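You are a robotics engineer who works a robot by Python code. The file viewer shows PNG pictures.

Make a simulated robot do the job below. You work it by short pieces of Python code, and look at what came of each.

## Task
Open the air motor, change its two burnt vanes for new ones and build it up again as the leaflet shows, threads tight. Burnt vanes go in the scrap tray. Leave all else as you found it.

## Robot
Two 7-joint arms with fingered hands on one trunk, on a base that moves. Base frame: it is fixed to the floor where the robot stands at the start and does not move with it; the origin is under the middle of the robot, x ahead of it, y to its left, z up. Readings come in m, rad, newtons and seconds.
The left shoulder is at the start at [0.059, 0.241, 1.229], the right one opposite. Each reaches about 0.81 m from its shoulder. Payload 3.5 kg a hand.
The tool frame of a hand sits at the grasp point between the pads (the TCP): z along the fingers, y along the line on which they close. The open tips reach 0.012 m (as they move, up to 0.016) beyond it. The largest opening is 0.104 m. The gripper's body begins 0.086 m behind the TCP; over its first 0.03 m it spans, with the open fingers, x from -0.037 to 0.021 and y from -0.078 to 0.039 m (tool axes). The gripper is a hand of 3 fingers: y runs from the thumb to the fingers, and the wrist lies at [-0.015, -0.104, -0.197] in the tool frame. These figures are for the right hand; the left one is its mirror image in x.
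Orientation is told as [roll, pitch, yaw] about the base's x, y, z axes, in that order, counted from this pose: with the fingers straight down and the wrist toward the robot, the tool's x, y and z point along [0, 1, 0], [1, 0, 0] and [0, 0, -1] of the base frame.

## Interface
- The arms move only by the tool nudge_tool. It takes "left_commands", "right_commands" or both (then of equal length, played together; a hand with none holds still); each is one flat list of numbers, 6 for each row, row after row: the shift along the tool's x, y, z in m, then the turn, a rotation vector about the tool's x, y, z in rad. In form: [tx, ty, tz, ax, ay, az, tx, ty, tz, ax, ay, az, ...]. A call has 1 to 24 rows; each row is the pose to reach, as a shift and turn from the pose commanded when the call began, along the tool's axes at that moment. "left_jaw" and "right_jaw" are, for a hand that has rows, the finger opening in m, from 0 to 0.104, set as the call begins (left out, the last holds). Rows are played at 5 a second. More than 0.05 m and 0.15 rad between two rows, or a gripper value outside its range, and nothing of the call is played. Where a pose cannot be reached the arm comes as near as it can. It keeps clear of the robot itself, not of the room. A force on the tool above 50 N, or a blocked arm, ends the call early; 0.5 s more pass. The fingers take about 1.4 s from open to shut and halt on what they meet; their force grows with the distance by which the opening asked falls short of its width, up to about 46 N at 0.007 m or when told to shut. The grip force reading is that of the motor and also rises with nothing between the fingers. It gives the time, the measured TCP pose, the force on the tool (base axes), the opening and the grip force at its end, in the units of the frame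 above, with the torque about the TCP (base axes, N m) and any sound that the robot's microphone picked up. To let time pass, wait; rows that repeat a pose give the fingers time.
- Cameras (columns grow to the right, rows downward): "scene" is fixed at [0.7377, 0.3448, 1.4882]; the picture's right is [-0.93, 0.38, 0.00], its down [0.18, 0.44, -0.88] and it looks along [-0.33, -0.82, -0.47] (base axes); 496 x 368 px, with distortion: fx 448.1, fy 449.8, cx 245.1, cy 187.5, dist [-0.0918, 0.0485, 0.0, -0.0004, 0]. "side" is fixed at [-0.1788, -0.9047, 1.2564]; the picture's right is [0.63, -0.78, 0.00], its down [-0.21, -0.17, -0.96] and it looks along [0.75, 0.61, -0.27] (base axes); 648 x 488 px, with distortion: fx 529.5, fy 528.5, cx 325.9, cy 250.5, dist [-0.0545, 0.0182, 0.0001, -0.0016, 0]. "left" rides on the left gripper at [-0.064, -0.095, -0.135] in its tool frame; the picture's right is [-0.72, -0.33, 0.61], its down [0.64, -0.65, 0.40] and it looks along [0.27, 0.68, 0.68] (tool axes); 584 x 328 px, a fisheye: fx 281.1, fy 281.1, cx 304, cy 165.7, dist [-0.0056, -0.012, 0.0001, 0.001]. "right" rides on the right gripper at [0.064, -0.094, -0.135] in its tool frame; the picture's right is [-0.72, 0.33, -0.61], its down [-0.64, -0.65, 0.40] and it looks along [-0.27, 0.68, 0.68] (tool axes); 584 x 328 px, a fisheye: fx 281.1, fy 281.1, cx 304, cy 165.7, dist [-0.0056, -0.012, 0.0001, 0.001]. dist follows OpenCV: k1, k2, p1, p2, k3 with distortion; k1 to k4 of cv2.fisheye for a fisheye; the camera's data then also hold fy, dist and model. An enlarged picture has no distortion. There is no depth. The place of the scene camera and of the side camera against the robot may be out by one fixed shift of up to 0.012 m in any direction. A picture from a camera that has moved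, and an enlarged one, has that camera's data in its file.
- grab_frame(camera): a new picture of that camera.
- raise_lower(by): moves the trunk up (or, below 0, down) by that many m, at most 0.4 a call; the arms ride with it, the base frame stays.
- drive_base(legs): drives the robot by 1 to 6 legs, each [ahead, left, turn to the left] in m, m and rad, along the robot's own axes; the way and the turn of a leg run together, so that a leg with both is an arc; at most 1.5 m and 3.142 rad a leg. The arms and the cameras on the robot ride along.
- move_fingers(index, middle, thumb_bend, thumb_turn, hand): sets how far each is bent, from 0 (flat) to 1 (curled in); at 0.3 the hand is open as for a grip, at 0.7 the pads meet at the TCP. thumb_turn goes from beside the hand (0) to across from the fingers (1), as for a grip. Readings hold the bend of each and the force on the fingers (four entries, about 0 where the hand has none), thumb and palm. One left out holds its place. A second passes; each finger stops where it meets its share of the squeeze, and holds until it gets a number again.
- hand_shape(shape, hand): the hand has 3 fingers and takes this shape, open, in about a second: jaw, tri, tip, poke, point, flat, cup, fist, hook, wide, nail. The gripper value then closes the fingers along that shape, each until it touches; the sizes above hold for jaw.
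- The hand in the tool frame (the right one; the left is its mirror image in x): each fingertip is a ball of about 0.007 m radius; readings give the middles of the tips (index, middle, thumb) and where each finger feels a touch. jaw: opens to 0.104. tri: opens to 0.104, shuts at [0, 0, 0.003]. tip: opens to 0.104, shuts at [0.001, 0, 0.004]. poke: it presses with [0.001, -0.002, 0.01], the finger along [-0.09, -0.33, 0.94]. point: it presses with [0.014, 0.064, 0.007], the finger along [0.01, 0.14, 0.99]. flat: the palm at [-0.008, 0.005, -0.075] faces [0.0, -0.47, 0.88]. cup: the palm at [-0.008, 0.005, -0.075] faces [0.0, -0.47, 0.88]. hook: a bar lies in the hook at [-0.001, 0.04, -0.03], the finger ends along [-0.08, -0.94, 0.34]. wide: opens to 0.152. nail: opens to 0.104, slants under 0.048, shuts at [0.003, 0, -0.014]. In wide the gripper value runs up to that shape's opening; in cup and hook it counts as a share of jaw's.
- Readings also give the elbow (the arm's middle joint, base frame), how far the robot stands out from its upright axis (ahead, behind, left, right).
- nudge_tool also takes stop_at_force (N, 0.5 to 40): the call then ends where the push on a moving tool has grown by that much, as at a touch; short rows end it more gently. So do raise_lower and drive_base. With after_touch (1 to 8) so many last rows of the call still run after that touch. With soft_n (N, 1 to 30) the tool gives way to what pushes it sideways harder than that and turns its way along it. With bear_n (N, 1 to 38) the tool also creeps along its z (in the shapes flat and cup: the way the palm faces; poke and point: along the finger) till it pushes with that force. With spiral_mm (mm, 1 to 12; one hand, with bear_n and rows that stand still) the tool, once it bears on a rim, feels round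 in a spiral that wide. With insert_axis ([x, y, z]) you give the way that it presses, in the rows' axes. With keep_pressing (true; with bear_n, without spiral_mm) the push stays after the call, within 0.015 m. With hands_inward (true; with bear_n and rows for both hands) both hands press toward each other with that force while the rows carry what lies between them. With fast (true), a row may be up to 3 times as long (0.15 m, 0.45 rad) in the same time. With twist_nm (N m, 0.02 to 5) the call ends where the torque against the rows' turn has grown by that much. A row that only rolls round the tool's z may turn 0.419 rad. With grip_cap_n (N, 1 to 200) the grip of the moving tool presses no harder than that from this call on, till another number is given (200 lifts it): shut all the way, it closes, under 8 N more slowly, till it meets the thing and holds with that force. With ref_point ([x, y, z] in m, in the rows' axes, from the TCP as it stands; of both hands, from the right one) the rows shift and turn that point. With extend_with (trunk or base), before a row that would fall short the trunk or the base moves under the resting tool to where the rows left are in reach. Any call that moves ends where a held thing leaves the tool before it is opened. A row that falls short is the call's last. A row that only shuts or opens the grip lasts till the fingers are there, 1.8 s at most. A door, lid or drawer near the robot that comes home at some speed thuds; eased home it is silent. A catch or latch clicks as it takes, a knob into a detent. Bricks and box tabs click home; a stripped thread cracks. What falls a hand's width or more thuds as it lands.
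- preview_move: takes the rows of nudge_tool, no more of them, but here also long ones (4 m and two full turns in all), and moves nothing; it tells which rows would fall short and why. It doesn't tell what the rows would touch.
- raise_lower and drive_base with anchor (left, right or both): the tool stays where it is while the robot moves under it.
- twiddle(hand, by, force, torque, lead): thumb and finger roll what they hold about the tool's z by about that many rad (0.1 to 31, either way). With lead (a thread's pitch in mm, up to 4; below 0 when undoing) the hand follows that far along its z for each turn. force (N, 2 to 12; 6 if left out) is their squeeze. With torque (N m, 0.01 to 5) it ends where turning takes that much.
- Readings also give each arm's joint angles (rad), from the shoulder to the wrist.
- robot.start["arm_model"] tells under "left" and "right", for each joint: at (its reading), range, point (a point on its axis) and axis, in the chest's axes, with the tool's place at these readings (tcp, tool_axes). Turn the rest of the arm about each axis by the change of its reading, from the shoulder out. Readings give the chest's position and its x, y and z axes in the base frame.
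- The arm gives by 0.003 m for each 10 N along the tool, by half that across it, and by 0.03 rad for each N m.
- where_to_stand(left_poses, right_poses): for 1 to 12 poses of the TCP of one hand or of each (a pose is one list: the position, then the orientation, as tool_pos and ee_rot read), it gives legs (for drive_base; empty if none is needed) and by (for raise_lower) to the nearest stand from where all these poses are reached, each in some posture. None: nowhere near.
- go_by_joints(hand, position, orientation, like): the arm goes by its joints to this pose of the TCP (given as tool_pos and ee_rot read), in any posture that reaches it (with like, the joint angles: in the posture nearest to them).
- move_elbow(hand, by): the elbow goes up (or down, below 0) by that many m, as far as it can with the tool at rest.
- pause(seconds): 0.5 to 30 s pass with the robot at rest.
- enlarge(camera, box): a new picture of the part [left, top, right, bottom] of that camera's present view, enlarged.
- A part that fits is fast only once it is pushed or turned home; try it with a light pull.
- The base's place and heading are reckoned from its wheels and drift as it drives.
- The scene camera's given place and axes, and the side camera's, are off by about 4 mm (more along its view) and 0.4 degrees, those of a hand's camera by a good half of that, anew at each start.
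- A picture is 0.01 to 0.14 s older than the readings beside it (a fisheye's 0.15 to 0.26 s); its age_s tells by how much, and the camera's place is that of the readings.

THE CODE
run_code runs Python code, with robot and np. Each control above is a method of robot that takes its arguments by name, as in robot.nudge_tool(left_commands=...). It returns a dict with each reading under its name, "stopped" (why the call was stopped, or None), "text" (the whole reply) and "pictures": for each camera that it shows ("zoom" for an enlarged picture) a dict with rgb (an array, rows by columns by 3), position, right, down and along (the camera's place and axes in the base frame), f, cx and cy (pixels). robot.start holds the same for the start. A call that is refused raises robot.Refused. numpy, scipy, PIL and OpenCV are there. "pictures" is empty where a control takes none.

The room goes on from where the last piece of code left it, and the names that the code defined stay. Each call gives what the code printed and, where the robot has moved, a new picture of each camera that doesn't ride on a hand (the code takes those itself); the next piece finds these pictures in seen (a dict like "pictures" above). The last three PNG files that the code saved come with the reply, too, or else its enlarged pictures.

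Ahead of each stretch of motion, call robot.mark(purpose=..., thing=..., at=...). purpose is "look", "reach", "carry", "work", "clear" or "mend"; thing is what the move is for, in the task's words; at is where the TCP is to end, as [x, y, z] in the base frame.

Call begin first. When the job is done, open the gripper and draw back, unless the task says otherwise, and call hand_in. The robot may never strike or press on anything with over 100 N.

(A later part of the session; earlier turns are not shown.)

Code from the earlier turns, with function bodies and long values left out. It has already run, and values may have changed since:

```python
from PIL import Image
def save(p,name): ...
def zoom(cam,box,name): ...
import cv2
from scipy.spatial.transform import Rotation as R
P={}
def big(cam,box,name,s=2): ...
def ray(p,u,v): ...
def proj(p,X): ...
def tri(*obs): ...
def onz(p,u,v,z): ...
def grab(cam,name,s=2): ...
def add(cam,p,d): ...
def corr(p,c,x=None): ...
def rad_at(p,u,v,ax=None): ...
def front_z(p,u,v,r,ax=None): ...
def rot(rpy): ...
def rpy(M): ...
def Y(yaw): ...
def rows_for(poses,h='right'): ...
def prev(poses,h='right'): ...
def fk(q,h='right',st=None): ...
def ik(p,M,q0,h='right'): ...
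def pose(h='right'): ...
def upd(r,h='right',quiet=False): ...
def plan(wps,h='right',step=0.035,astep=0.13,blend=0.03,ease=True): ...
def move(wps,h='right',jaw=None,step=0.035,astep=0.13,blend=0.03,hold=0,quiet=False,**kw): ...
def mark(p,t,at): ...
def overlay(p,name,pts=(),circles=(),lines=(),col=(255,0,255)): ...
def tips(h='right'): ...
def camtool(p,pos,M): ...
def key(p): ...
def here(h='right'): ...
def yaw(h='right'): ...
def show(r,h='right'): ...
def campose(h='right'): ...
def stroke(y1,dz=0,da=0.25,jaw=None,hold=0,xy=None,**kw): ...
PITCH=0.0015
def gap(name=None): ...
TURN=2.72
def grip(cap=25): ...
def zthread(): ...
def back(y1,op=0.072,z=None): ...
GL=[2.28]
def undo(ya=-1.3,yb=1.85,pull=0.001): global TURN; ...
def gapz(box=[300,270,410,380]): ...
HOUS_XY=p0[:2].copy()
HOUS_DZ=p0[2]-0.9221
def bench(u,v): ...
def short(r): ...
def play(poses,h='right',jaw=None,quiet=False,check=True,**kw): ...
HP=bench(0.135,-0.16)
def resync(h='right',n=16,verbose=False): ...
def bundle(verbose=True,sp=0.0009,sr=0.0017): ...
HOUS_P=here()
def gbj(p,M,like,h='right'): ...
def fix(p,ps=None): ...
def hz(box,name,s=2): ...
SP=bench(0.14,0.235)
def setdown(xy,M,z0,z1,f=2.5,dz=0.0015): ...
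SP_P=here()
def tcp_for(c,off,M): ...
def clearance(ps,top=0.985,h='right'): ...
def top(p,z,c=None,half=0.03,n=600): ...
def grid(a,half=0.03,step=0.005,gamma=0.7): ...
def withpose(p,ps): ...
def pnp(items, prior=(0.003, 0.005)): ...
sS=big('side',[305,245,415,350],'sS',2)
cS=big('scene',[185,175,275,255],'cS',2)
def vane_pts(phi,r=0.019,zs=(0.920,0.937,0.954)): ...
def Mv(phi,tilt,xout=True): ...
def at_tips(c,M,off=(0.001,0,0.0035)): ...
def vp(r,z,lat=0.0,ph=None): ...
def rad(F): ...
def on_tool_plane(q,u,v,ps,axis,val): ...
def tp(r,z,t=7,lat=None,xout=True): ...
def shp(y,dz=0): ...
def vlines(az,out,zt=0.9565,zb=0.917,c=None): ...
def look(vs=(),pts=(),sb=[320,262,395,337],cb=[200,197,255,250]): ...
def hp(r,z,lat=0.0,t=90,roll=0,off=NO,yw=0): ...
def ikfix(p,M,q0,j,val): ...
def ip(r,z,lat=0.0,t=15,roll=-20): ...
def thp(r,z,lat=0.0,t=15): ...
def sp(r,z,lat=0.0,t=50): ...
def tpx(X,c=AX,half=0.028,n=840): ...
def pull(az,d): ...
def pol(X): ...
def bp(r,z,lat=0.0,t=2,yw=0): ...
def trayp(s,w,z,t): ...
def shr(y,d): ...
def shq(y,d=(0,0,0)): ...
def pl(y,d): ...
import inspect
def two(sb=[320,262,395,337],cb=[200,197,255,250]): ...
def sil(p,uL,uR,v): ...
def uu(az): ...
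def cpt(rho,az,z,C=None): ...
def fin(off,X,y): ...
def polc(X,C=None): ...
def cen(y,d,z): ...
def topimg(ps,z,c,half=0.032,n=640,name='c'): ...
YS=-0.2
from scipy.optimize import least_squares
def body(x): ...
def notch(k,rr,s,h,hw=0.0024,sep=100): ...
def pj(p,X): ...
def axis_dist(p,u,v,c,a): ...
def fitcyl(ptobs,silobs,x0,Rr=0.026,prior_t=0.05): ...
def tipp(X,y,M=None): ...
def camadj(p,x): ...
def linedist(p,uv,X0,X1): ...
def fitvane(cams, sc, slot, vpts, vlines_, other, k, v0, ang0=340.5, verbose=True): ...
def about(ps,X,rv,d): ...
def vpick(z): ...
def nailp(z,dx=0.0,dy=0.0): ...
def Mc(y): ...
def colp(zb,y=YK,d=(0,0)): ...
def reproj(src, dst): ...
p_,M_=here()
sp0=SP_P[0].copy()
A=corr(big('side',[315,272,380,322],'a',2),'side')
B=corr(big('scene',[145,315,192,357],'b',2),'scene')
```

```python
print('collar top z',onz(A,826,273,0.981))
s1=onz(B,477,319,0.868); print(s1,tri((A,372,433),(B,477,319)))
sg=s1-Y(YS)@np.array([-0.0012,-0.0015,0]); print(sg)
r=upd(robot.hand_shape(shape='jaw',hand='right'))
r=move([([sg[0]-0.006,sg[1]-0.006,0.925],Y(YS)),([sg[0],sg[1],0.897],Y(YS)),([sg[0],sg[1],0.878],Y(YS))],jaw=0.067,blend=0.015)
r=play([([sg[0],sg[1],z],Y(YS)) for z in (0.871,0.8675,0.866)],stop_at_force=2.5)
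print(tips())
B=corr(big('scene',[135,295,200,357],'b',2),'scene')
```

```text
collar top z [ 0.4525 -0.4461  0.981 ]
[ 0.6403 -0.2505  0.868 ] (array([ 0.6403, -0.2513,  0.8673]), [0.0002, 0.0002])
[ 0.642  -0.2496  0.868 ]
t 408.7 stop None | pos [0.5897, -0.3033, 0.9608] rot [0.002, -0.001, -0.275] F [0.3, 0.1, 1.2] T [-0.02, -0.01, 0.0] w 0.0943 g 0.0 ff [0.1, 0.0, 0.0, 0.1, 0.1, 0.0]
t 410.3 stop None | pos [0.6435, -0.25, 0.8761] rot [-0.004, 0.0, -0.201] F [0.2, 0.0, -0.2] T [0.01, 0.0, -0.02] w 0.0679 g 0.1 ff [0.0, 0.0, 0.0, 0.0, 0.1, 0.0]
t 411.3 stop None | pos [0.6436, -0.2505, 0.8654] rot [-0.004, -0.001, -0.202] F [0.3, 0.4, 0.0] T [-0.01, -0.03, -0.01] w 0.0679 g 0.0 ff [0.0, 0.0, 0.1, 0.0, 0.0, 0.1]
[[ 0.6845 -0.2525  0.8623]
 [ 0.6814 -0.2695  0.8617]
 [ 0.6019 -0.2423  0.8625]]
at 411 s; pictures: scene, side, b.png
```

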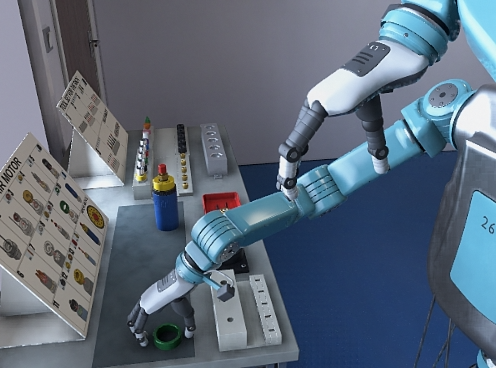

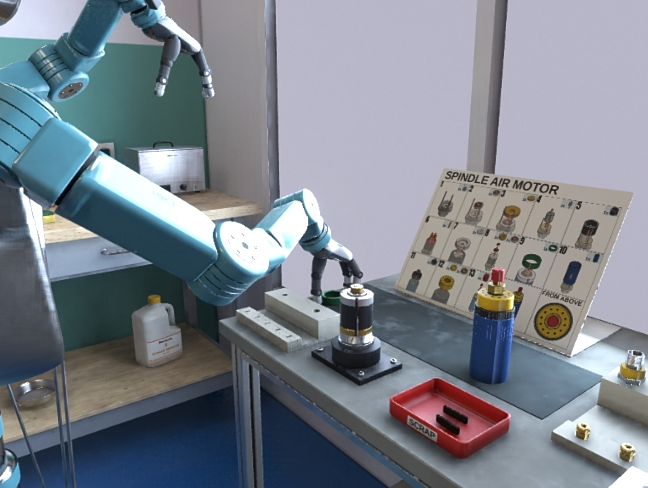

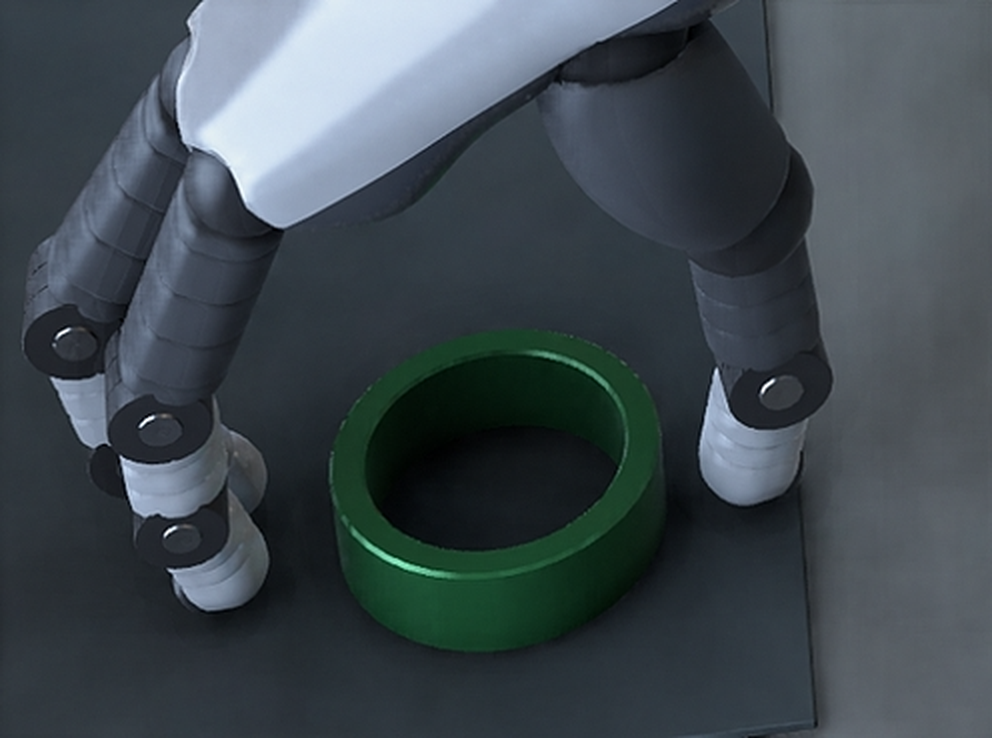

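```python
p_,M_=here(); p_=p_+M_@np.array([0,-0.0015,0])
r=play([(p_,M_)]*4,jaw=0,grip_cap_n=7)
mark('carry','green spacer ring',[0.453,-0.4455,0.9835])
r=play([(p_+[0,0,dz],M_) for dz in (0.005,0.014)])
B=corr(big('scene',[135,290,200,352],'b',2),'scene')
```

```text
t 412.6 stop None | pos [0.6414, -0.2508, 0.8658] rot [-0.004, -0.001, -0.202] F [-0.18, -0.27, -0.19] T [0.01, 0.03, 0.01] w 0.0473 g 6.9 ff [0.9, 0.3, 0.1, 0.1, 1.5, 0.0]
    {'right_touch': [[0.0051, 0.0231, 0.0039], [-0.0099, 0.0225, 0.0044], [-0.0015, -0.0278, 0.0028]]}
t 413.4 stop None | pos [0.6414, -0.2493, 0.8799] rot [-0.004, 0.0, -0.202] F [-0.1, 0.3, 0.4] T [0.02, 0.02, 0.02] w 0.0448 g 7.0 ff [4.1, 2.4, 0.0, 0.1, 6.7, 0.0]
    {'right_touch': [[0.0042, 0.0238, 0.004], [-0.0101, 0.0239, 0.0041], [-0.0011, -0.0275, 0.0029]]}
at 413 s; pictures: scene, side, b.png
```

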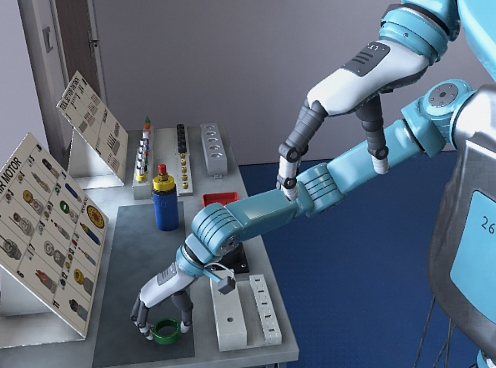

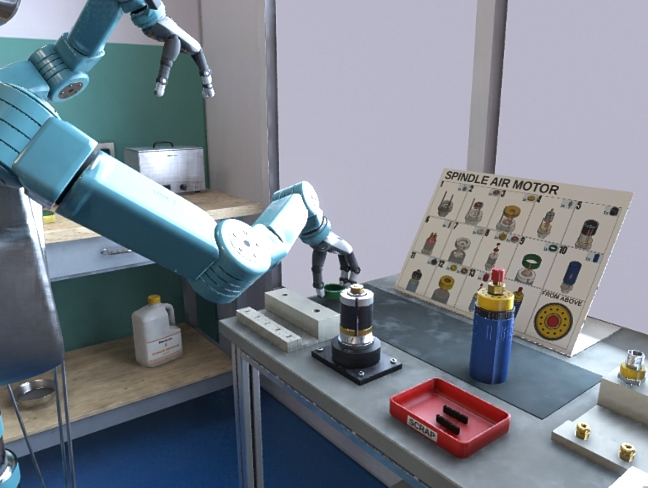

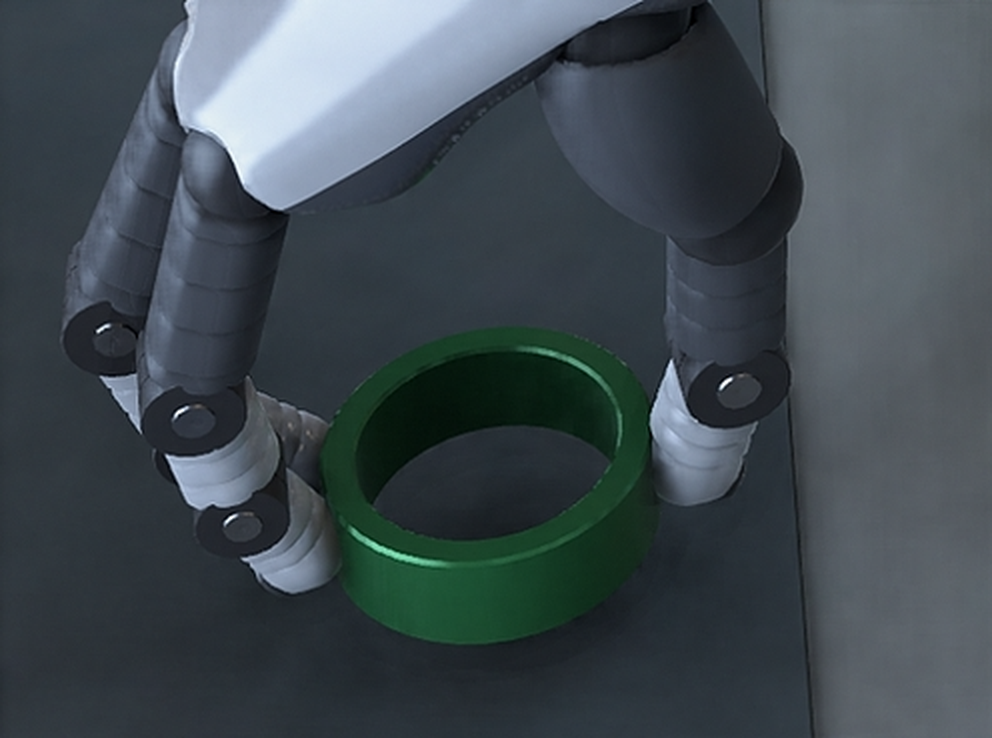

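```python
tg=np.array([0.4519,-0.4469,0])-Y(YS)@np.array([-0.0017,-0.0013,0]); print(tg)
p_,M_=here()
wps=[(p_+[-0.004,-0.004,0.04],M_),([0.595,-0.30,0.975],Y(YS)),([0.515,-0.385,1.014],Y(YS)),([tg[0],tg[1],1.013],Y(YS)),([tg[0],tg[1],0.988],Y(YS))]
r=move(wps,blend=0.014)
A=corr(big('side',[330,270,385,320],'a',2),'side'); B=corr(big('scene',[203,194,248,236],'b',2),'scene')
```

```text
[ 0.4535 -0.4455  0.    ]
t 416.2 stop None | pos [0.4533, -0.4475, 0.9876] rot [-0.002, -0.001, -0.201] F [-0.4, 0.2, -0.5] T [-0.03, 0.04, 0.01] w 0.0445 g 6.6 ff [4.3, 2.4, 0.0, 0.1, 6.6, 0.0]
    {'right_touch': [[0.0049, 0.0227, 0.0041], [-0.0102, 0.0239, 0.0041], [-0.0006, -0.0271, 0.0033]]}
at 416 s; pictures: scene, side, a.png, b.png
```

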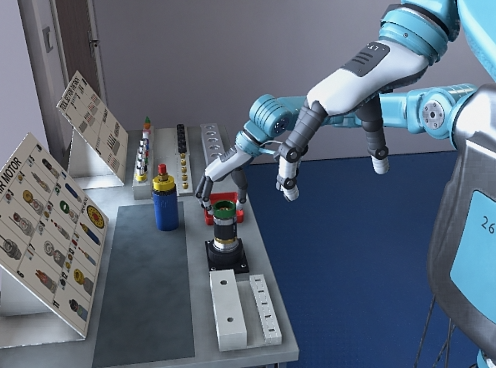

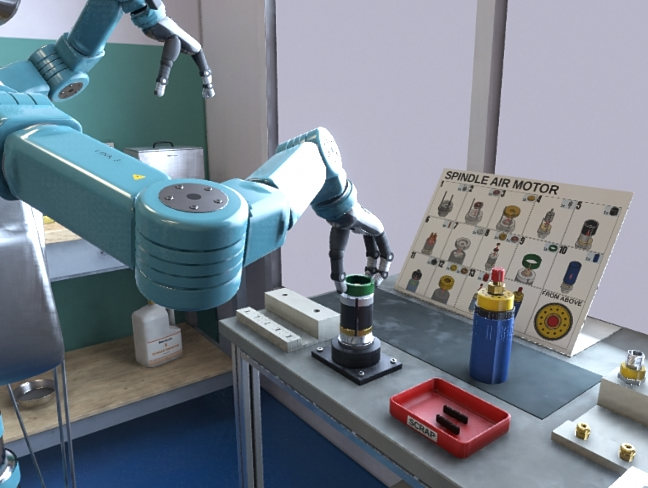

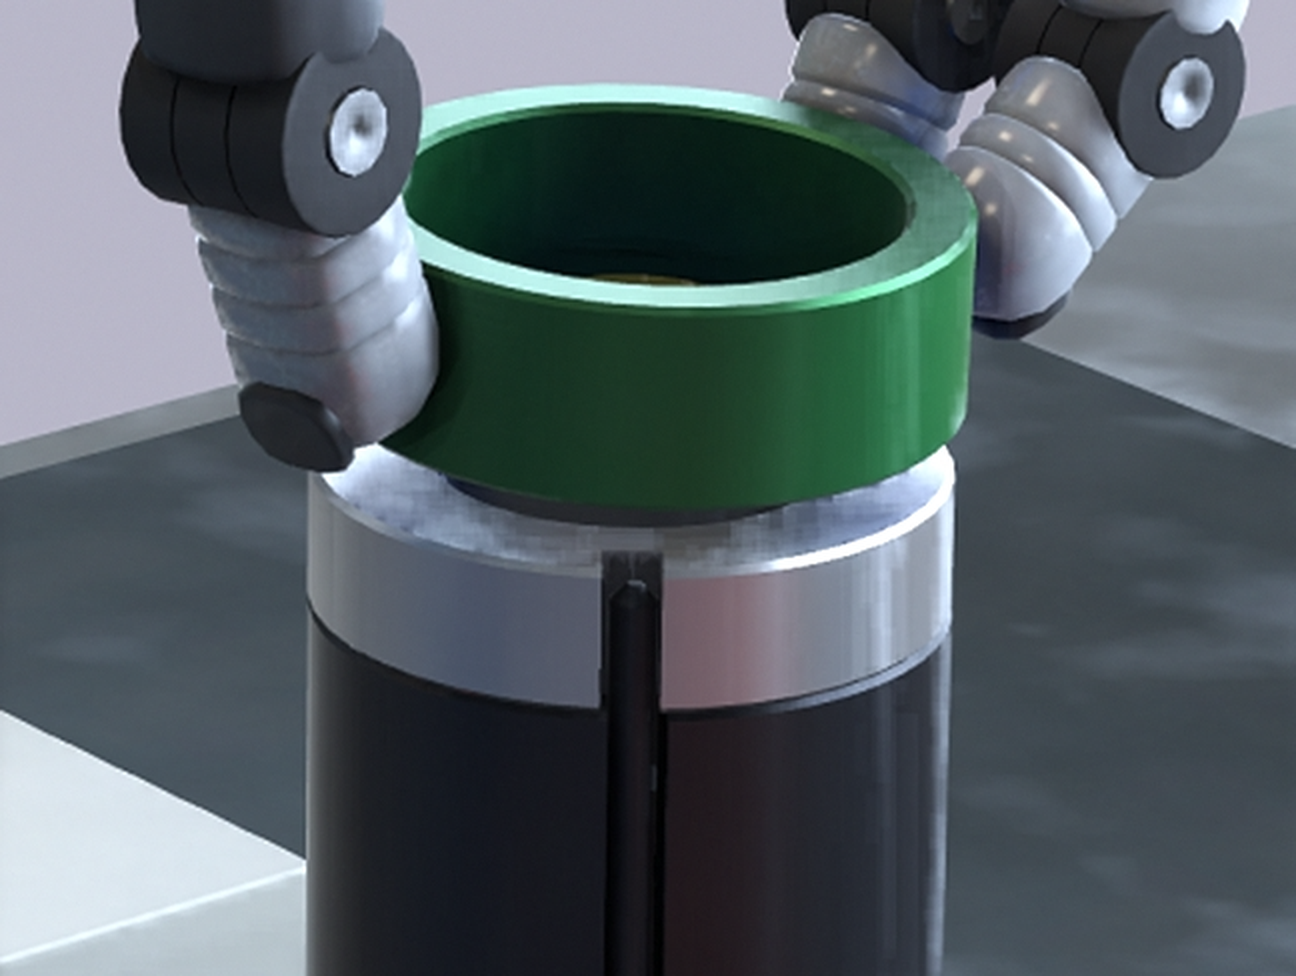

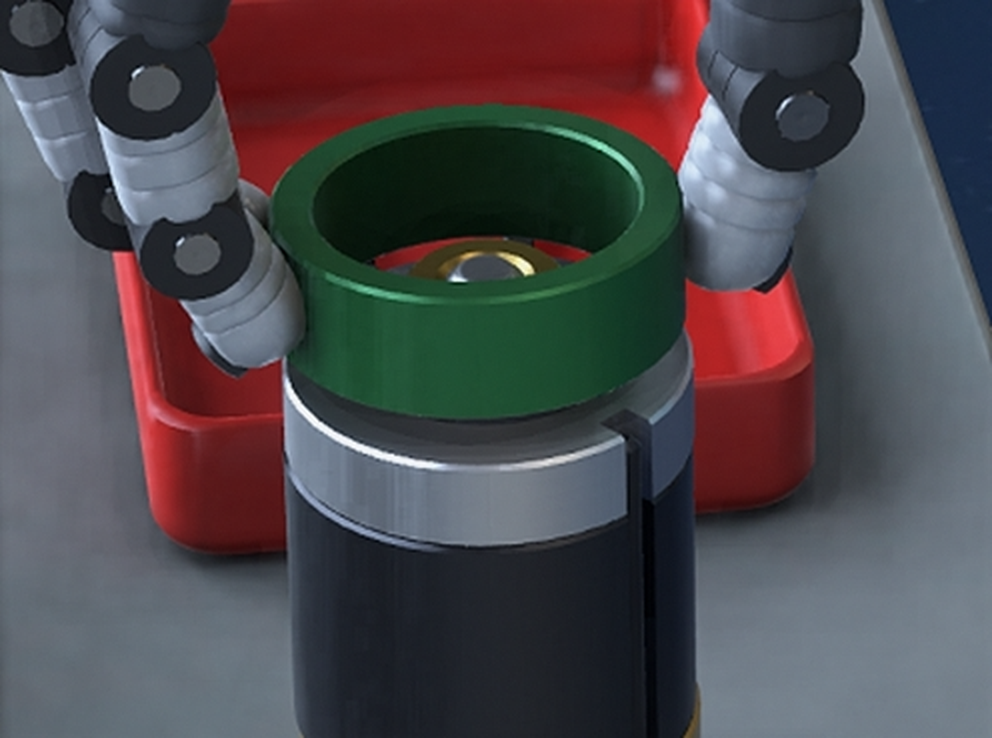

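```python
p_,M_=here(); p_=p_-0.0009*uu(306)+[0.0002,0,0]
r=play([(p_+[0,0,-dz],M_) for dz in (0.002,0.0037)],stop_at_force=2.5)
A=corr(big('side',[330,270,385,320],'a',2),'side'); B=corr(big('scene',[203,194,248,236],'b',2),'scene')
```

```text
t 416.9 stop None | pos [0.453, -0.4453, 0.9843] rot [-0.004, 0.0, -0.202] F [0.7, 0.1, 0.2] T [-0.02, 0.03, 0.0] w 0.0445 g 7.6 ff [4.3, 2.4, 0.1, 0.0, 6.6, 0.0]
    {'right_touch': [[0.0051, 0.0235, 0.0049], [-0.0103, 0.0238, 0.0038], [-0.0009, -0.027, 0.003]]}
at 417 s; pictures: scene, side, a.png, b.png
```

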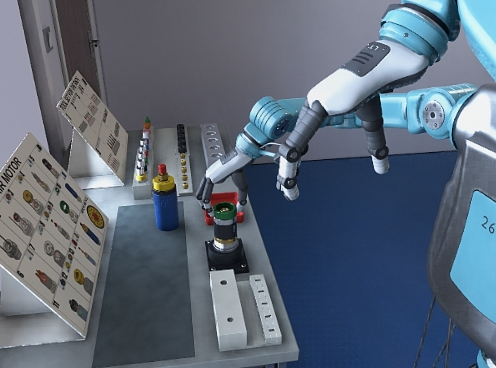

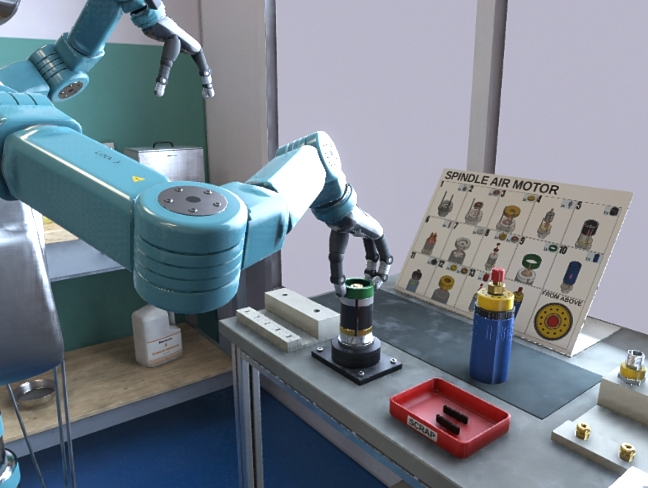

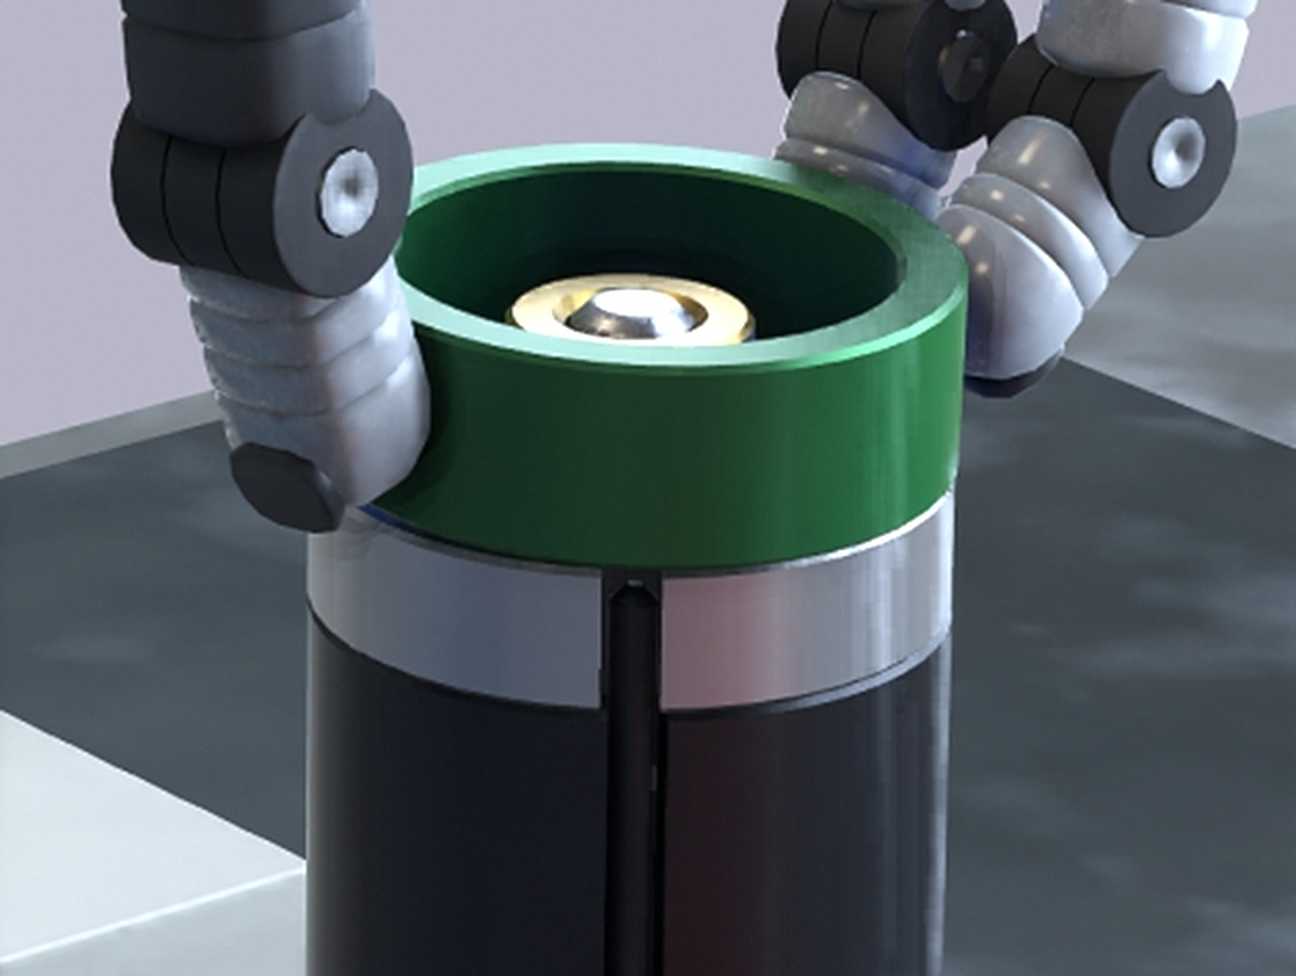

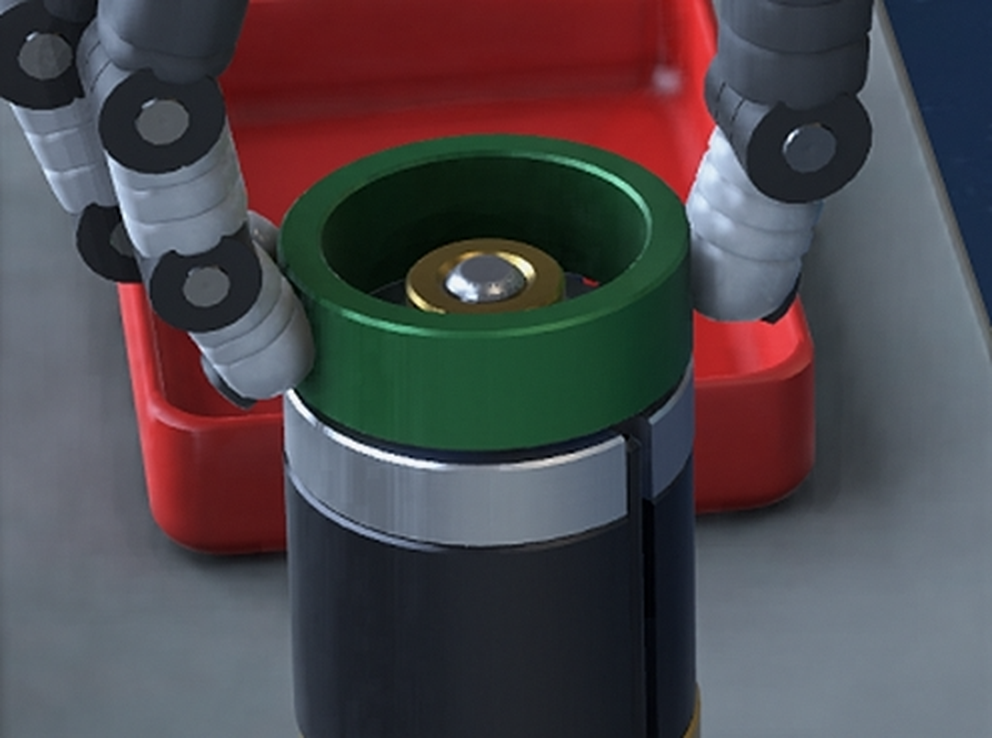

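```python
p_,M_=here(); p_=p_+0.0003*uu(36)
r=play([(p_+[0,0,-dz],M_) for dz in (0.0008,0.0016)],stop_at_force=2)
mark('clear','green spacer ring',[0.455,-0.447,1.02])
r=play([here()]*2,jaw=0.072)
A=corr(big('side',[330,270,385,320],'a',2),'side'); B=corr(big('scene',[203,194,248,236],'b',2),'scene')
```

```text
t 417.5 stop None | pos [0.4541, -0.4462, 0.9836] rot [-0.004, -0.001, -0.202] F [0.2, -0.2, 0.5] T [0.03, 0.01, -0.02] w 0.0445 g 7.0 ff [4.7, 2.5, 0.0, 0.1, 6.7, 0.1]
    {'right_touch': [[0.0051, 0.0229, 0.0046], [-0.0104, 0.0227, 0.0036], [-0.0011, -0.027, 0.0029]]}
t 419.1 stop None | pos [0.454, -0.4461, 0.9834] rot [-0.004, 0.0, -0.202] F [-0.01, 0.01, 0.29] T [0.02, -0.01, -0.03] w 0.0739 g 0.0 ff [0.0, 0.0, 0.0, 0.0, 0.1, 0.0]
at 419 s; pictures: scene, side, a.png, b.png
```

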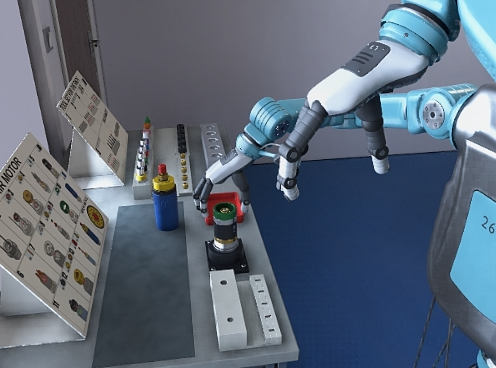

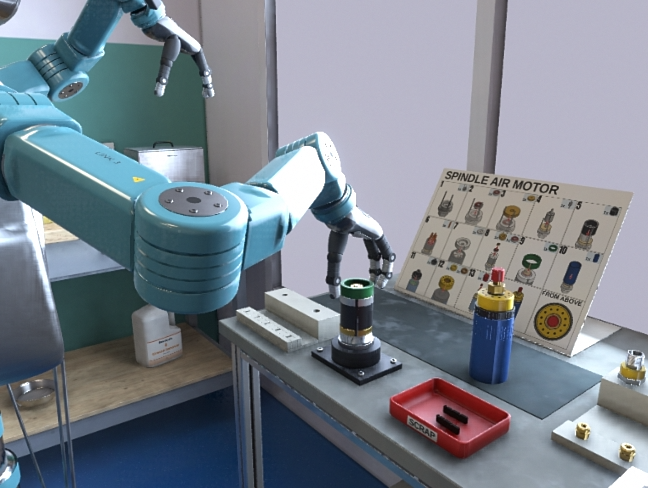

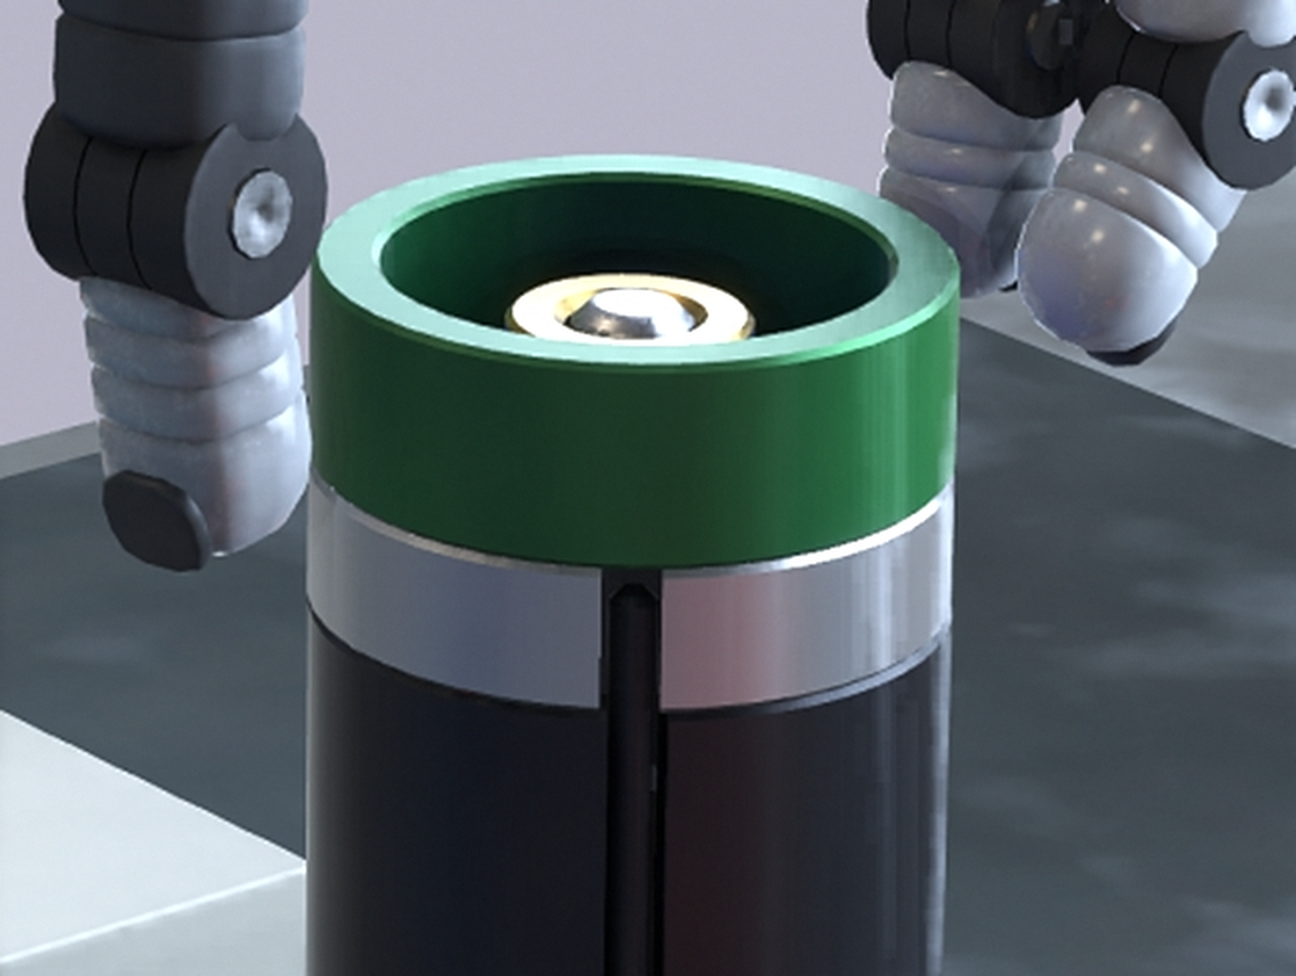

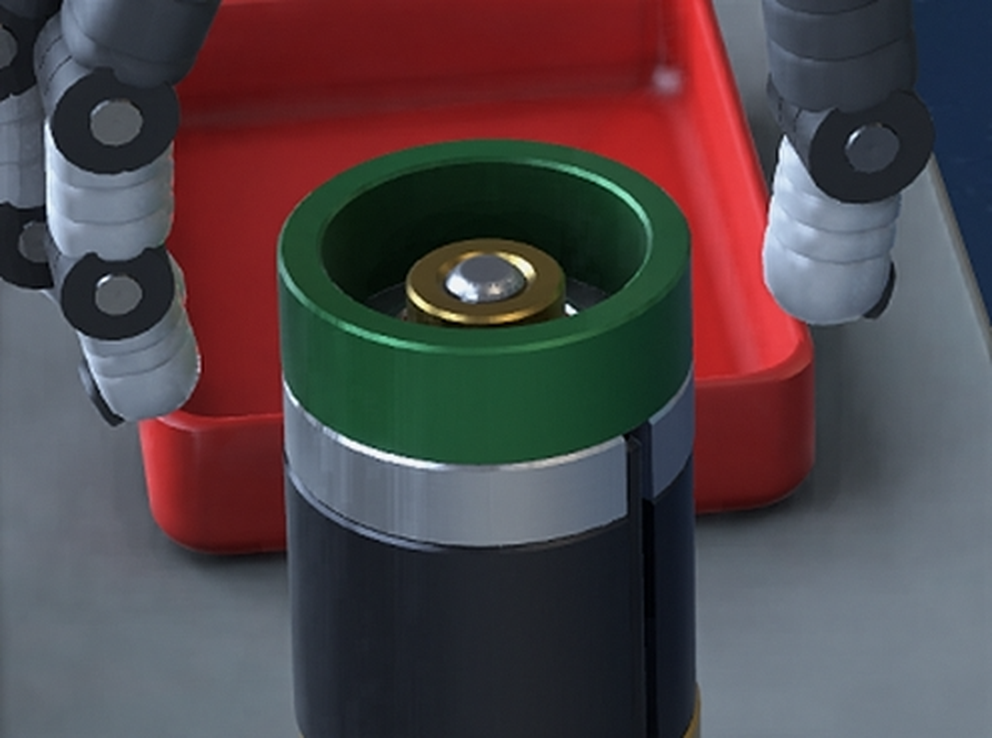

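```python
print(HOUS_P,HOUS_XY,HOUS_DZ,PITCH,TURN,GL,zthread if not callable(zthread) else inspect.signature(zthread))
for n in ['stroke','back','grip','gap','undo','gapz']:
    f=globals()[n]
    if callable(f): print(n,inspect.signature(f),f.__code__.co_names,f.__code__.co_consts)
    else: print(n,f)
Ah=corr(big('side',[440,258,550,392],'a',2),'side'); Bh=corr(big('scene',[130,155,200,238],'b',2),'scene')
As=corr(big('side',[318,272,398,362],'c',2),'side')
```

```text
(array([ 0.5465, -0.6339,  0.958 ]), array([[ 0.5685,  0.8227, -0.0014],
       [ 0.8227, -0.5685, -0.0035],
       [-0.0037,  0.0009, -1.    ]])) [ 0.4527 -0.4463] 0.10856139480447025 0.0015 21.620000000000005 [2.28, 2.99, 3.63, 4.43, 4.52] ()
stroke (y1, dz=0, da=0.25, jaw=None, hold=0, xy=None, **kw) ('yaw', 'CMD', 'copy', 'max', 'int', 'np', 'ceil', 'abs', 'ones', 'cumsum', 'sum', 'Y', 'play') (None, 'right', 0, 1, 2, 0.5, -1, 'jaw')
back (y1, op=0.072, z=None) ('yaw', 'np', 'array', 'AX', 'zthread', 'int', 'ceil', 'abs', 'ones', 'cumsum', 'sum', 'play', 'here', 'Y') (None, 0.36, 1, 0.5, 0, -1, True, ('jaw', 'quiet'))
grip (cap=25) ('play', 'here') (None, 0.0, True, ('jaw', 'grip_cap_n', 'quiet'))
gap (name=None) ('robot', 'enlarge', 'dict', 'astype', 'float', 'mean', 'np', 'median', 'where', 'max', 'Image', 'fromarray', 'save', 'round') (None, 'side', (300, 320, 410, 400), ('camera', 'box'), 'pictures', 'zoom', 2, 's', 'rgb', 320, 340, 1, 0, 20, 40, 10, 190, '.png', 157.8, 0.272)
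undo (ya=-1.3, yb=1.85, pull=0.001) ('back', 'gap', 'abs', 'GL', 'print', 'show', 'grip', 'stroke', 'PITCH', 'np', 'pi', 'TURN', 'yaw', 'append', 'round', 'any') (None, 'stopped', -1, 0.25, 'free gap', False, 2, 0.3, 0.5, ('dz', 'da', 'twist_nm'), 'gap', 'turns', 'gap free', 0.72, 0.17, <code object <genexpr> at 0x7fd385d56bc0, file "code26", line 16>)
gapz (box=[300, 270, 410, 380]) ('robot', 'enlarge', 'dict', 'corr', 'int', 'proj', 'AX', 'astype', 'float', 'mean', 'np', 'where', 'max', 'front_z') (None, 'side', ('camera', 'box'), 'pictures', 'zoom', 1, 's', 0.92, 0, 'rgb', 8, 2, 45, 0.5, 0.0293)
at 419 s; pictures: a.png, b.png, c.png
```

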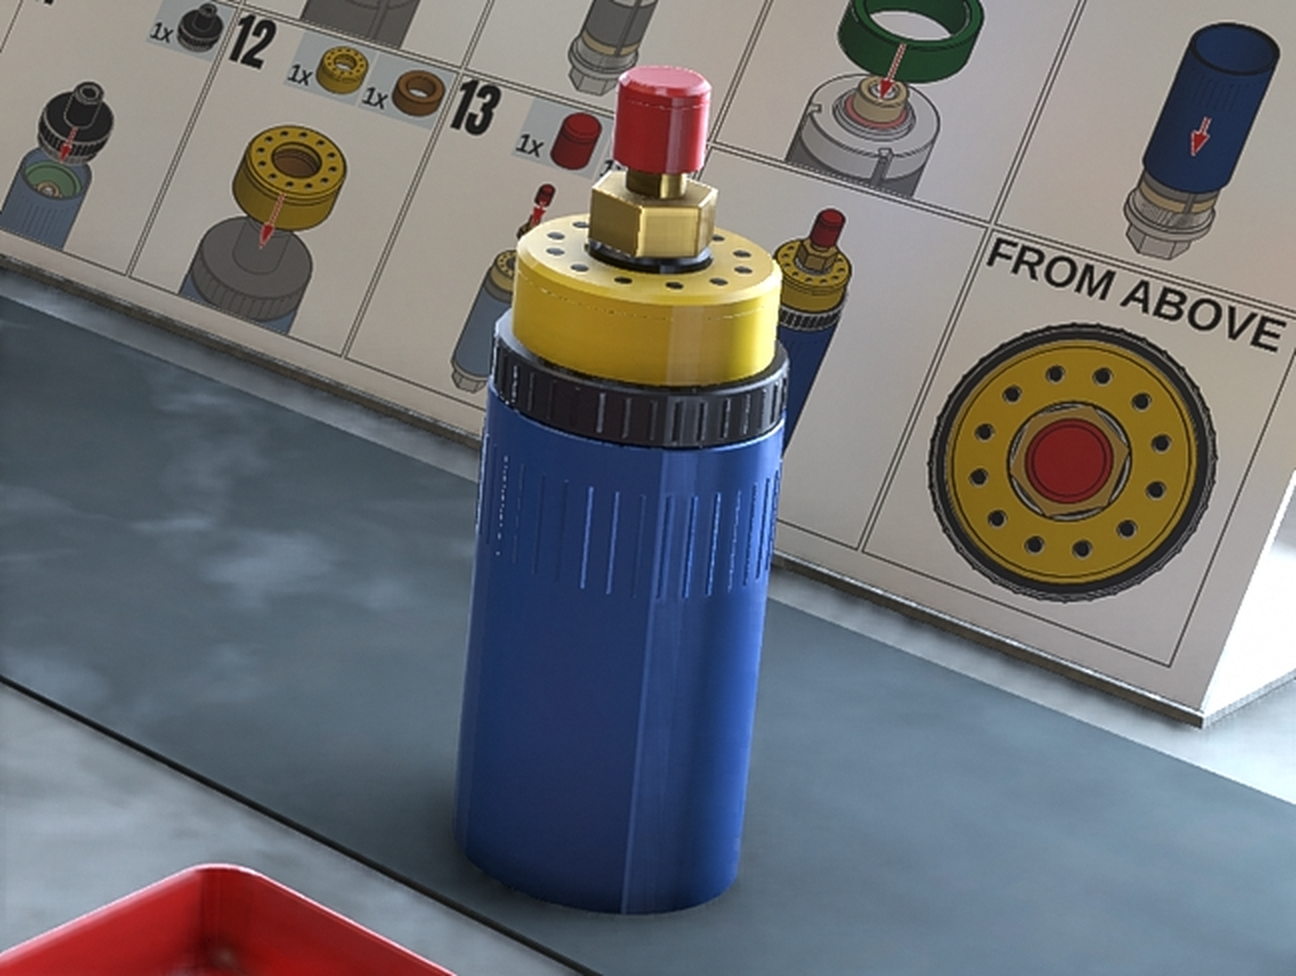

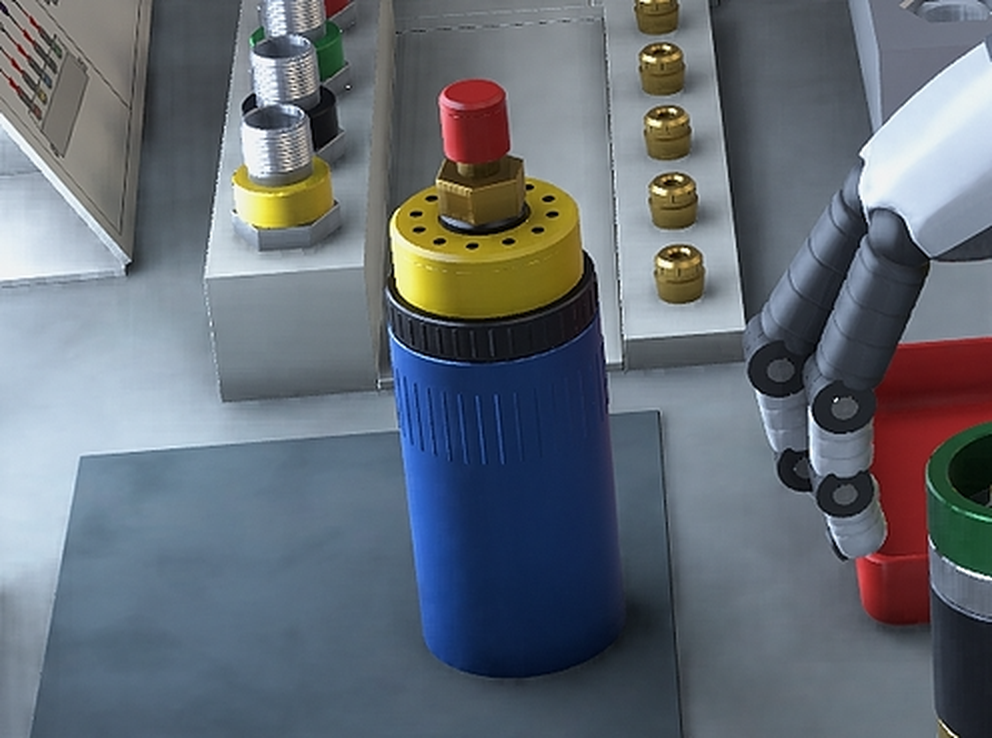

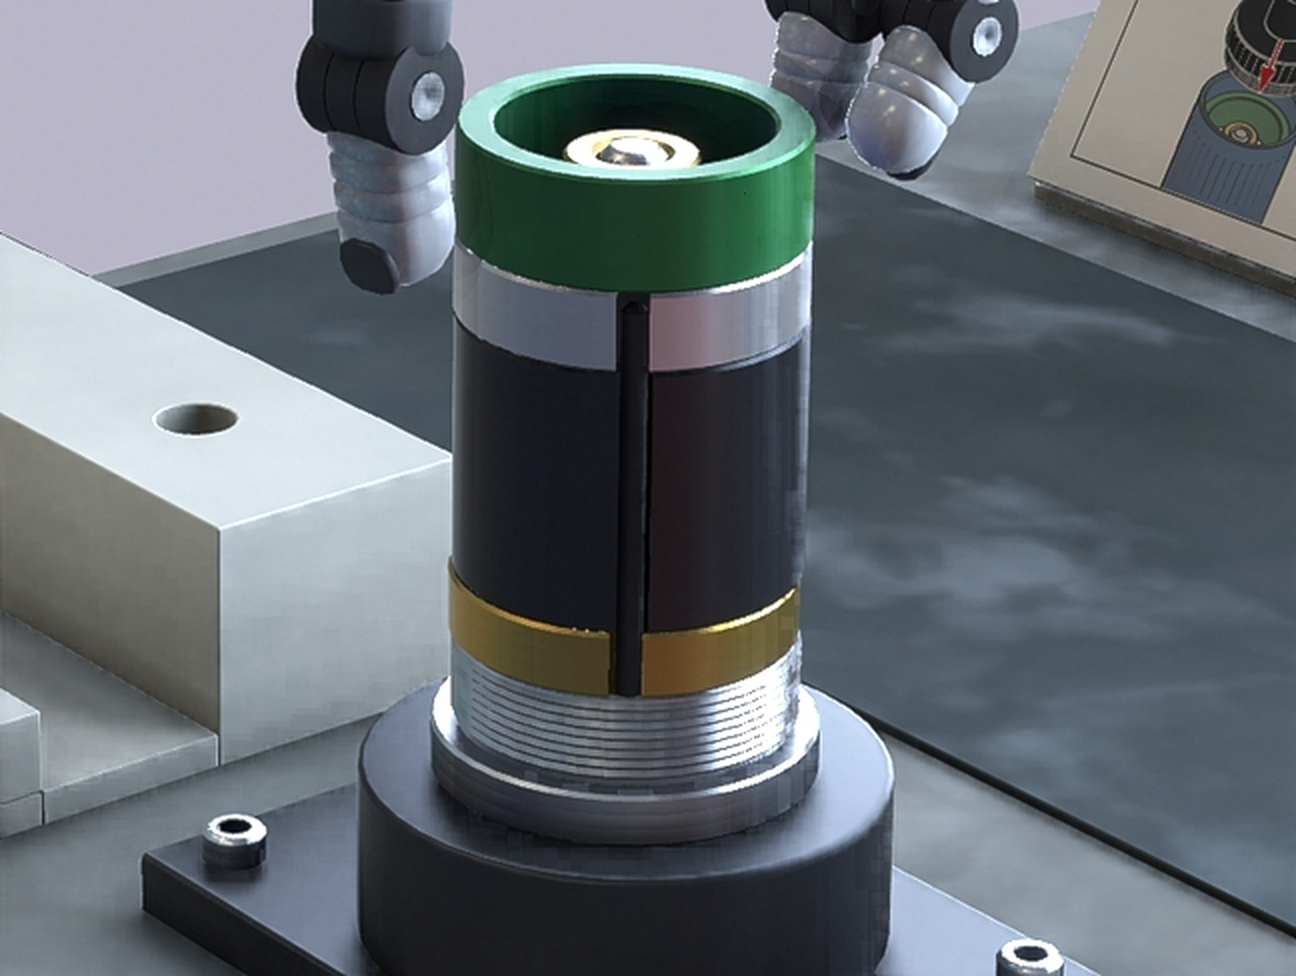

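```python
rc,e=tri((Ah,665,77),(Bh,472,92)); print(rc,e)
def fitaxis(sil,x0,zb,Rr=0.02925,pts=(),pt=0.05):
    # x: cx,cy at height zb, tx,ty, R
    def f(x):
        c=np.array([x[0],x[1],zb]); a=R.from_rotvec([x[2],x[3],0]).apply([0,0,1.])
        res=[(abs(axis_dist(p,u,v,c,a))-x[4])*1000 for p,u,v in sil]
        for p,u,v in pts: res.append(axis_dist(p,u,v,c,a)*1000)
        return res+[(x[4]-Rr)*200,x[2]/pt*0.05,x[3]/pt*0.05]
    s=least_squares(f,list(x0)+[0,0,Rr],x_scale=[.001,.001,.01,.01,.001]); x=s.x
    print('axis at z=%.4f:'%zb,x[:2].round(4),'tilt deg',np.degrees(x[2:4]).round(2),'R',round(x[4]*1000,2),'res',s.fun.round(2))
    return x
xh=fitaxis([(Ah,452,835),(Ah,742,865),(Ah,472,600),(Ah,768,620),(Bh,421,628),(Bh,627,605),(Bh,402,460),(Bh,612,450)],HP,0.851,pts=[(Ah,665,77),(Bh,472,92)])
YH=-0.6
hc=np.array([rc[0]*0.6+xh[0]*0.4,rc[1]*0.6+xh[1]*0.4,0])
hg=hc-Y(YH)@np.array([-0.0012,-0.001,0]); print(hc,hg)
p_,M_=here()
wps=[(p_+[0,0,0.032],M_),([0.49,-0.51,1.04],Y(-0.4)),([hg[0],hg[1],1.048],Y(YH)),([hg[0],hg[1],0.975],Y(YH))]
ps=plan(wps,blend=0.02); print(len(ps),prev(ps+[([hg[0],hg[1],0.953],Y(YH))])['text'][:300]); print(clearance(ps+[([hg[0],hg[1],0.953],Y(YH))],top=0.987))
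```

```text
[ 0.5454 -0.6339  1.0245] [0.0002, 0.0002]
axis at z=0.8510: [ 0.5446 -0.6351] tilt deg [-0.31  0.23] R 29.87 res [ 0.06 -0.14 -0.23  0.07  0.13  0.31  0.04 -0.21 -0.1   0.08  0.12 -0.01  0.  ]
[ 0.545  -0.6344  0.    ] [ 0.5465 -0.634   0.    ]
10 every row is in reach
right fingertips at the last pose, as now bent (base frame): [[0.585, -0.654, 0.949], [0.575, -0.668, 0.949], [0.51, -0.609, 0.95]]
[0.1361 0.0978 0.1191]
at 419 s; pictures: scene, side
```

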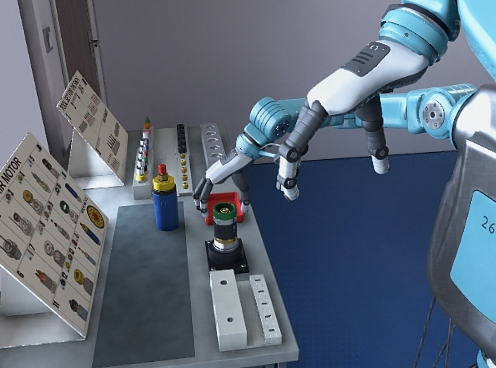

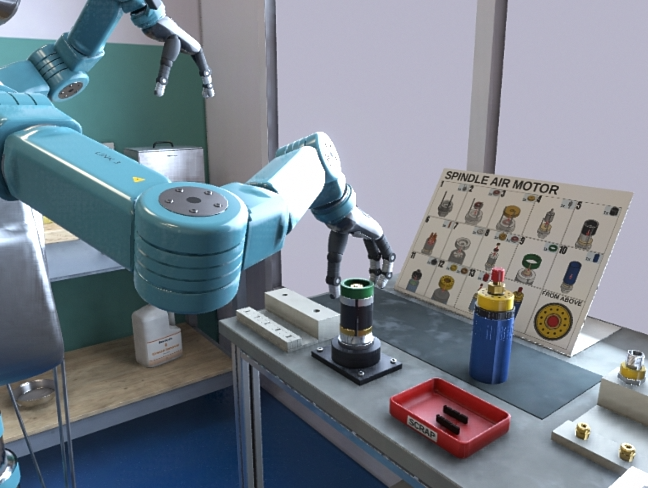

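```python
mark('reach','blue housing',[hg[0],hg[1],0.9535])
r=move(wps,jaw=0.078,blend=0.02)
r=play([([hg[0],hg[1],z],Y(YH)) for z in (0.966,0.959,0.9555,0.9537)],stop_at_force=3)
print(tips())
Ah=corr(big('side',[440,235,550,345],'a',2),'side'); Bh=corr(big('scene',[130,140,200,210],'b',2),'scene')
```

```text
t 421.5 stop None | pos [0.5473, -0.6329, 0.9749] rot [0.002, 0.003, -0.601] F [-0.6, -0.9, -0.2] T [0.0, 0.01, -0.01] w 0.0797 g 0.0 ff [0.0, 0.0, 0.0, 0.0, 0.1, 0.1]
t 423.1 stop None | pos [0.5455, -0.6347, 0.9546] rot [0.002, 0.001, -0.601] F [-1.1, -0.7, -0.1] T [0.02, 0.0, 0.01] w 0.0797 g 0.0 ff [0.0, 0.0, 0.0, 0.1, 0.1, 0.0]
[[ 0.5872 -0.6556  0.9512]
 [ 0.577  -0.6701  0.9505]
 [ 0.507  -0.6079  0.9512]]
at 423 s; pictures: scene, side, a.png, b.png
```

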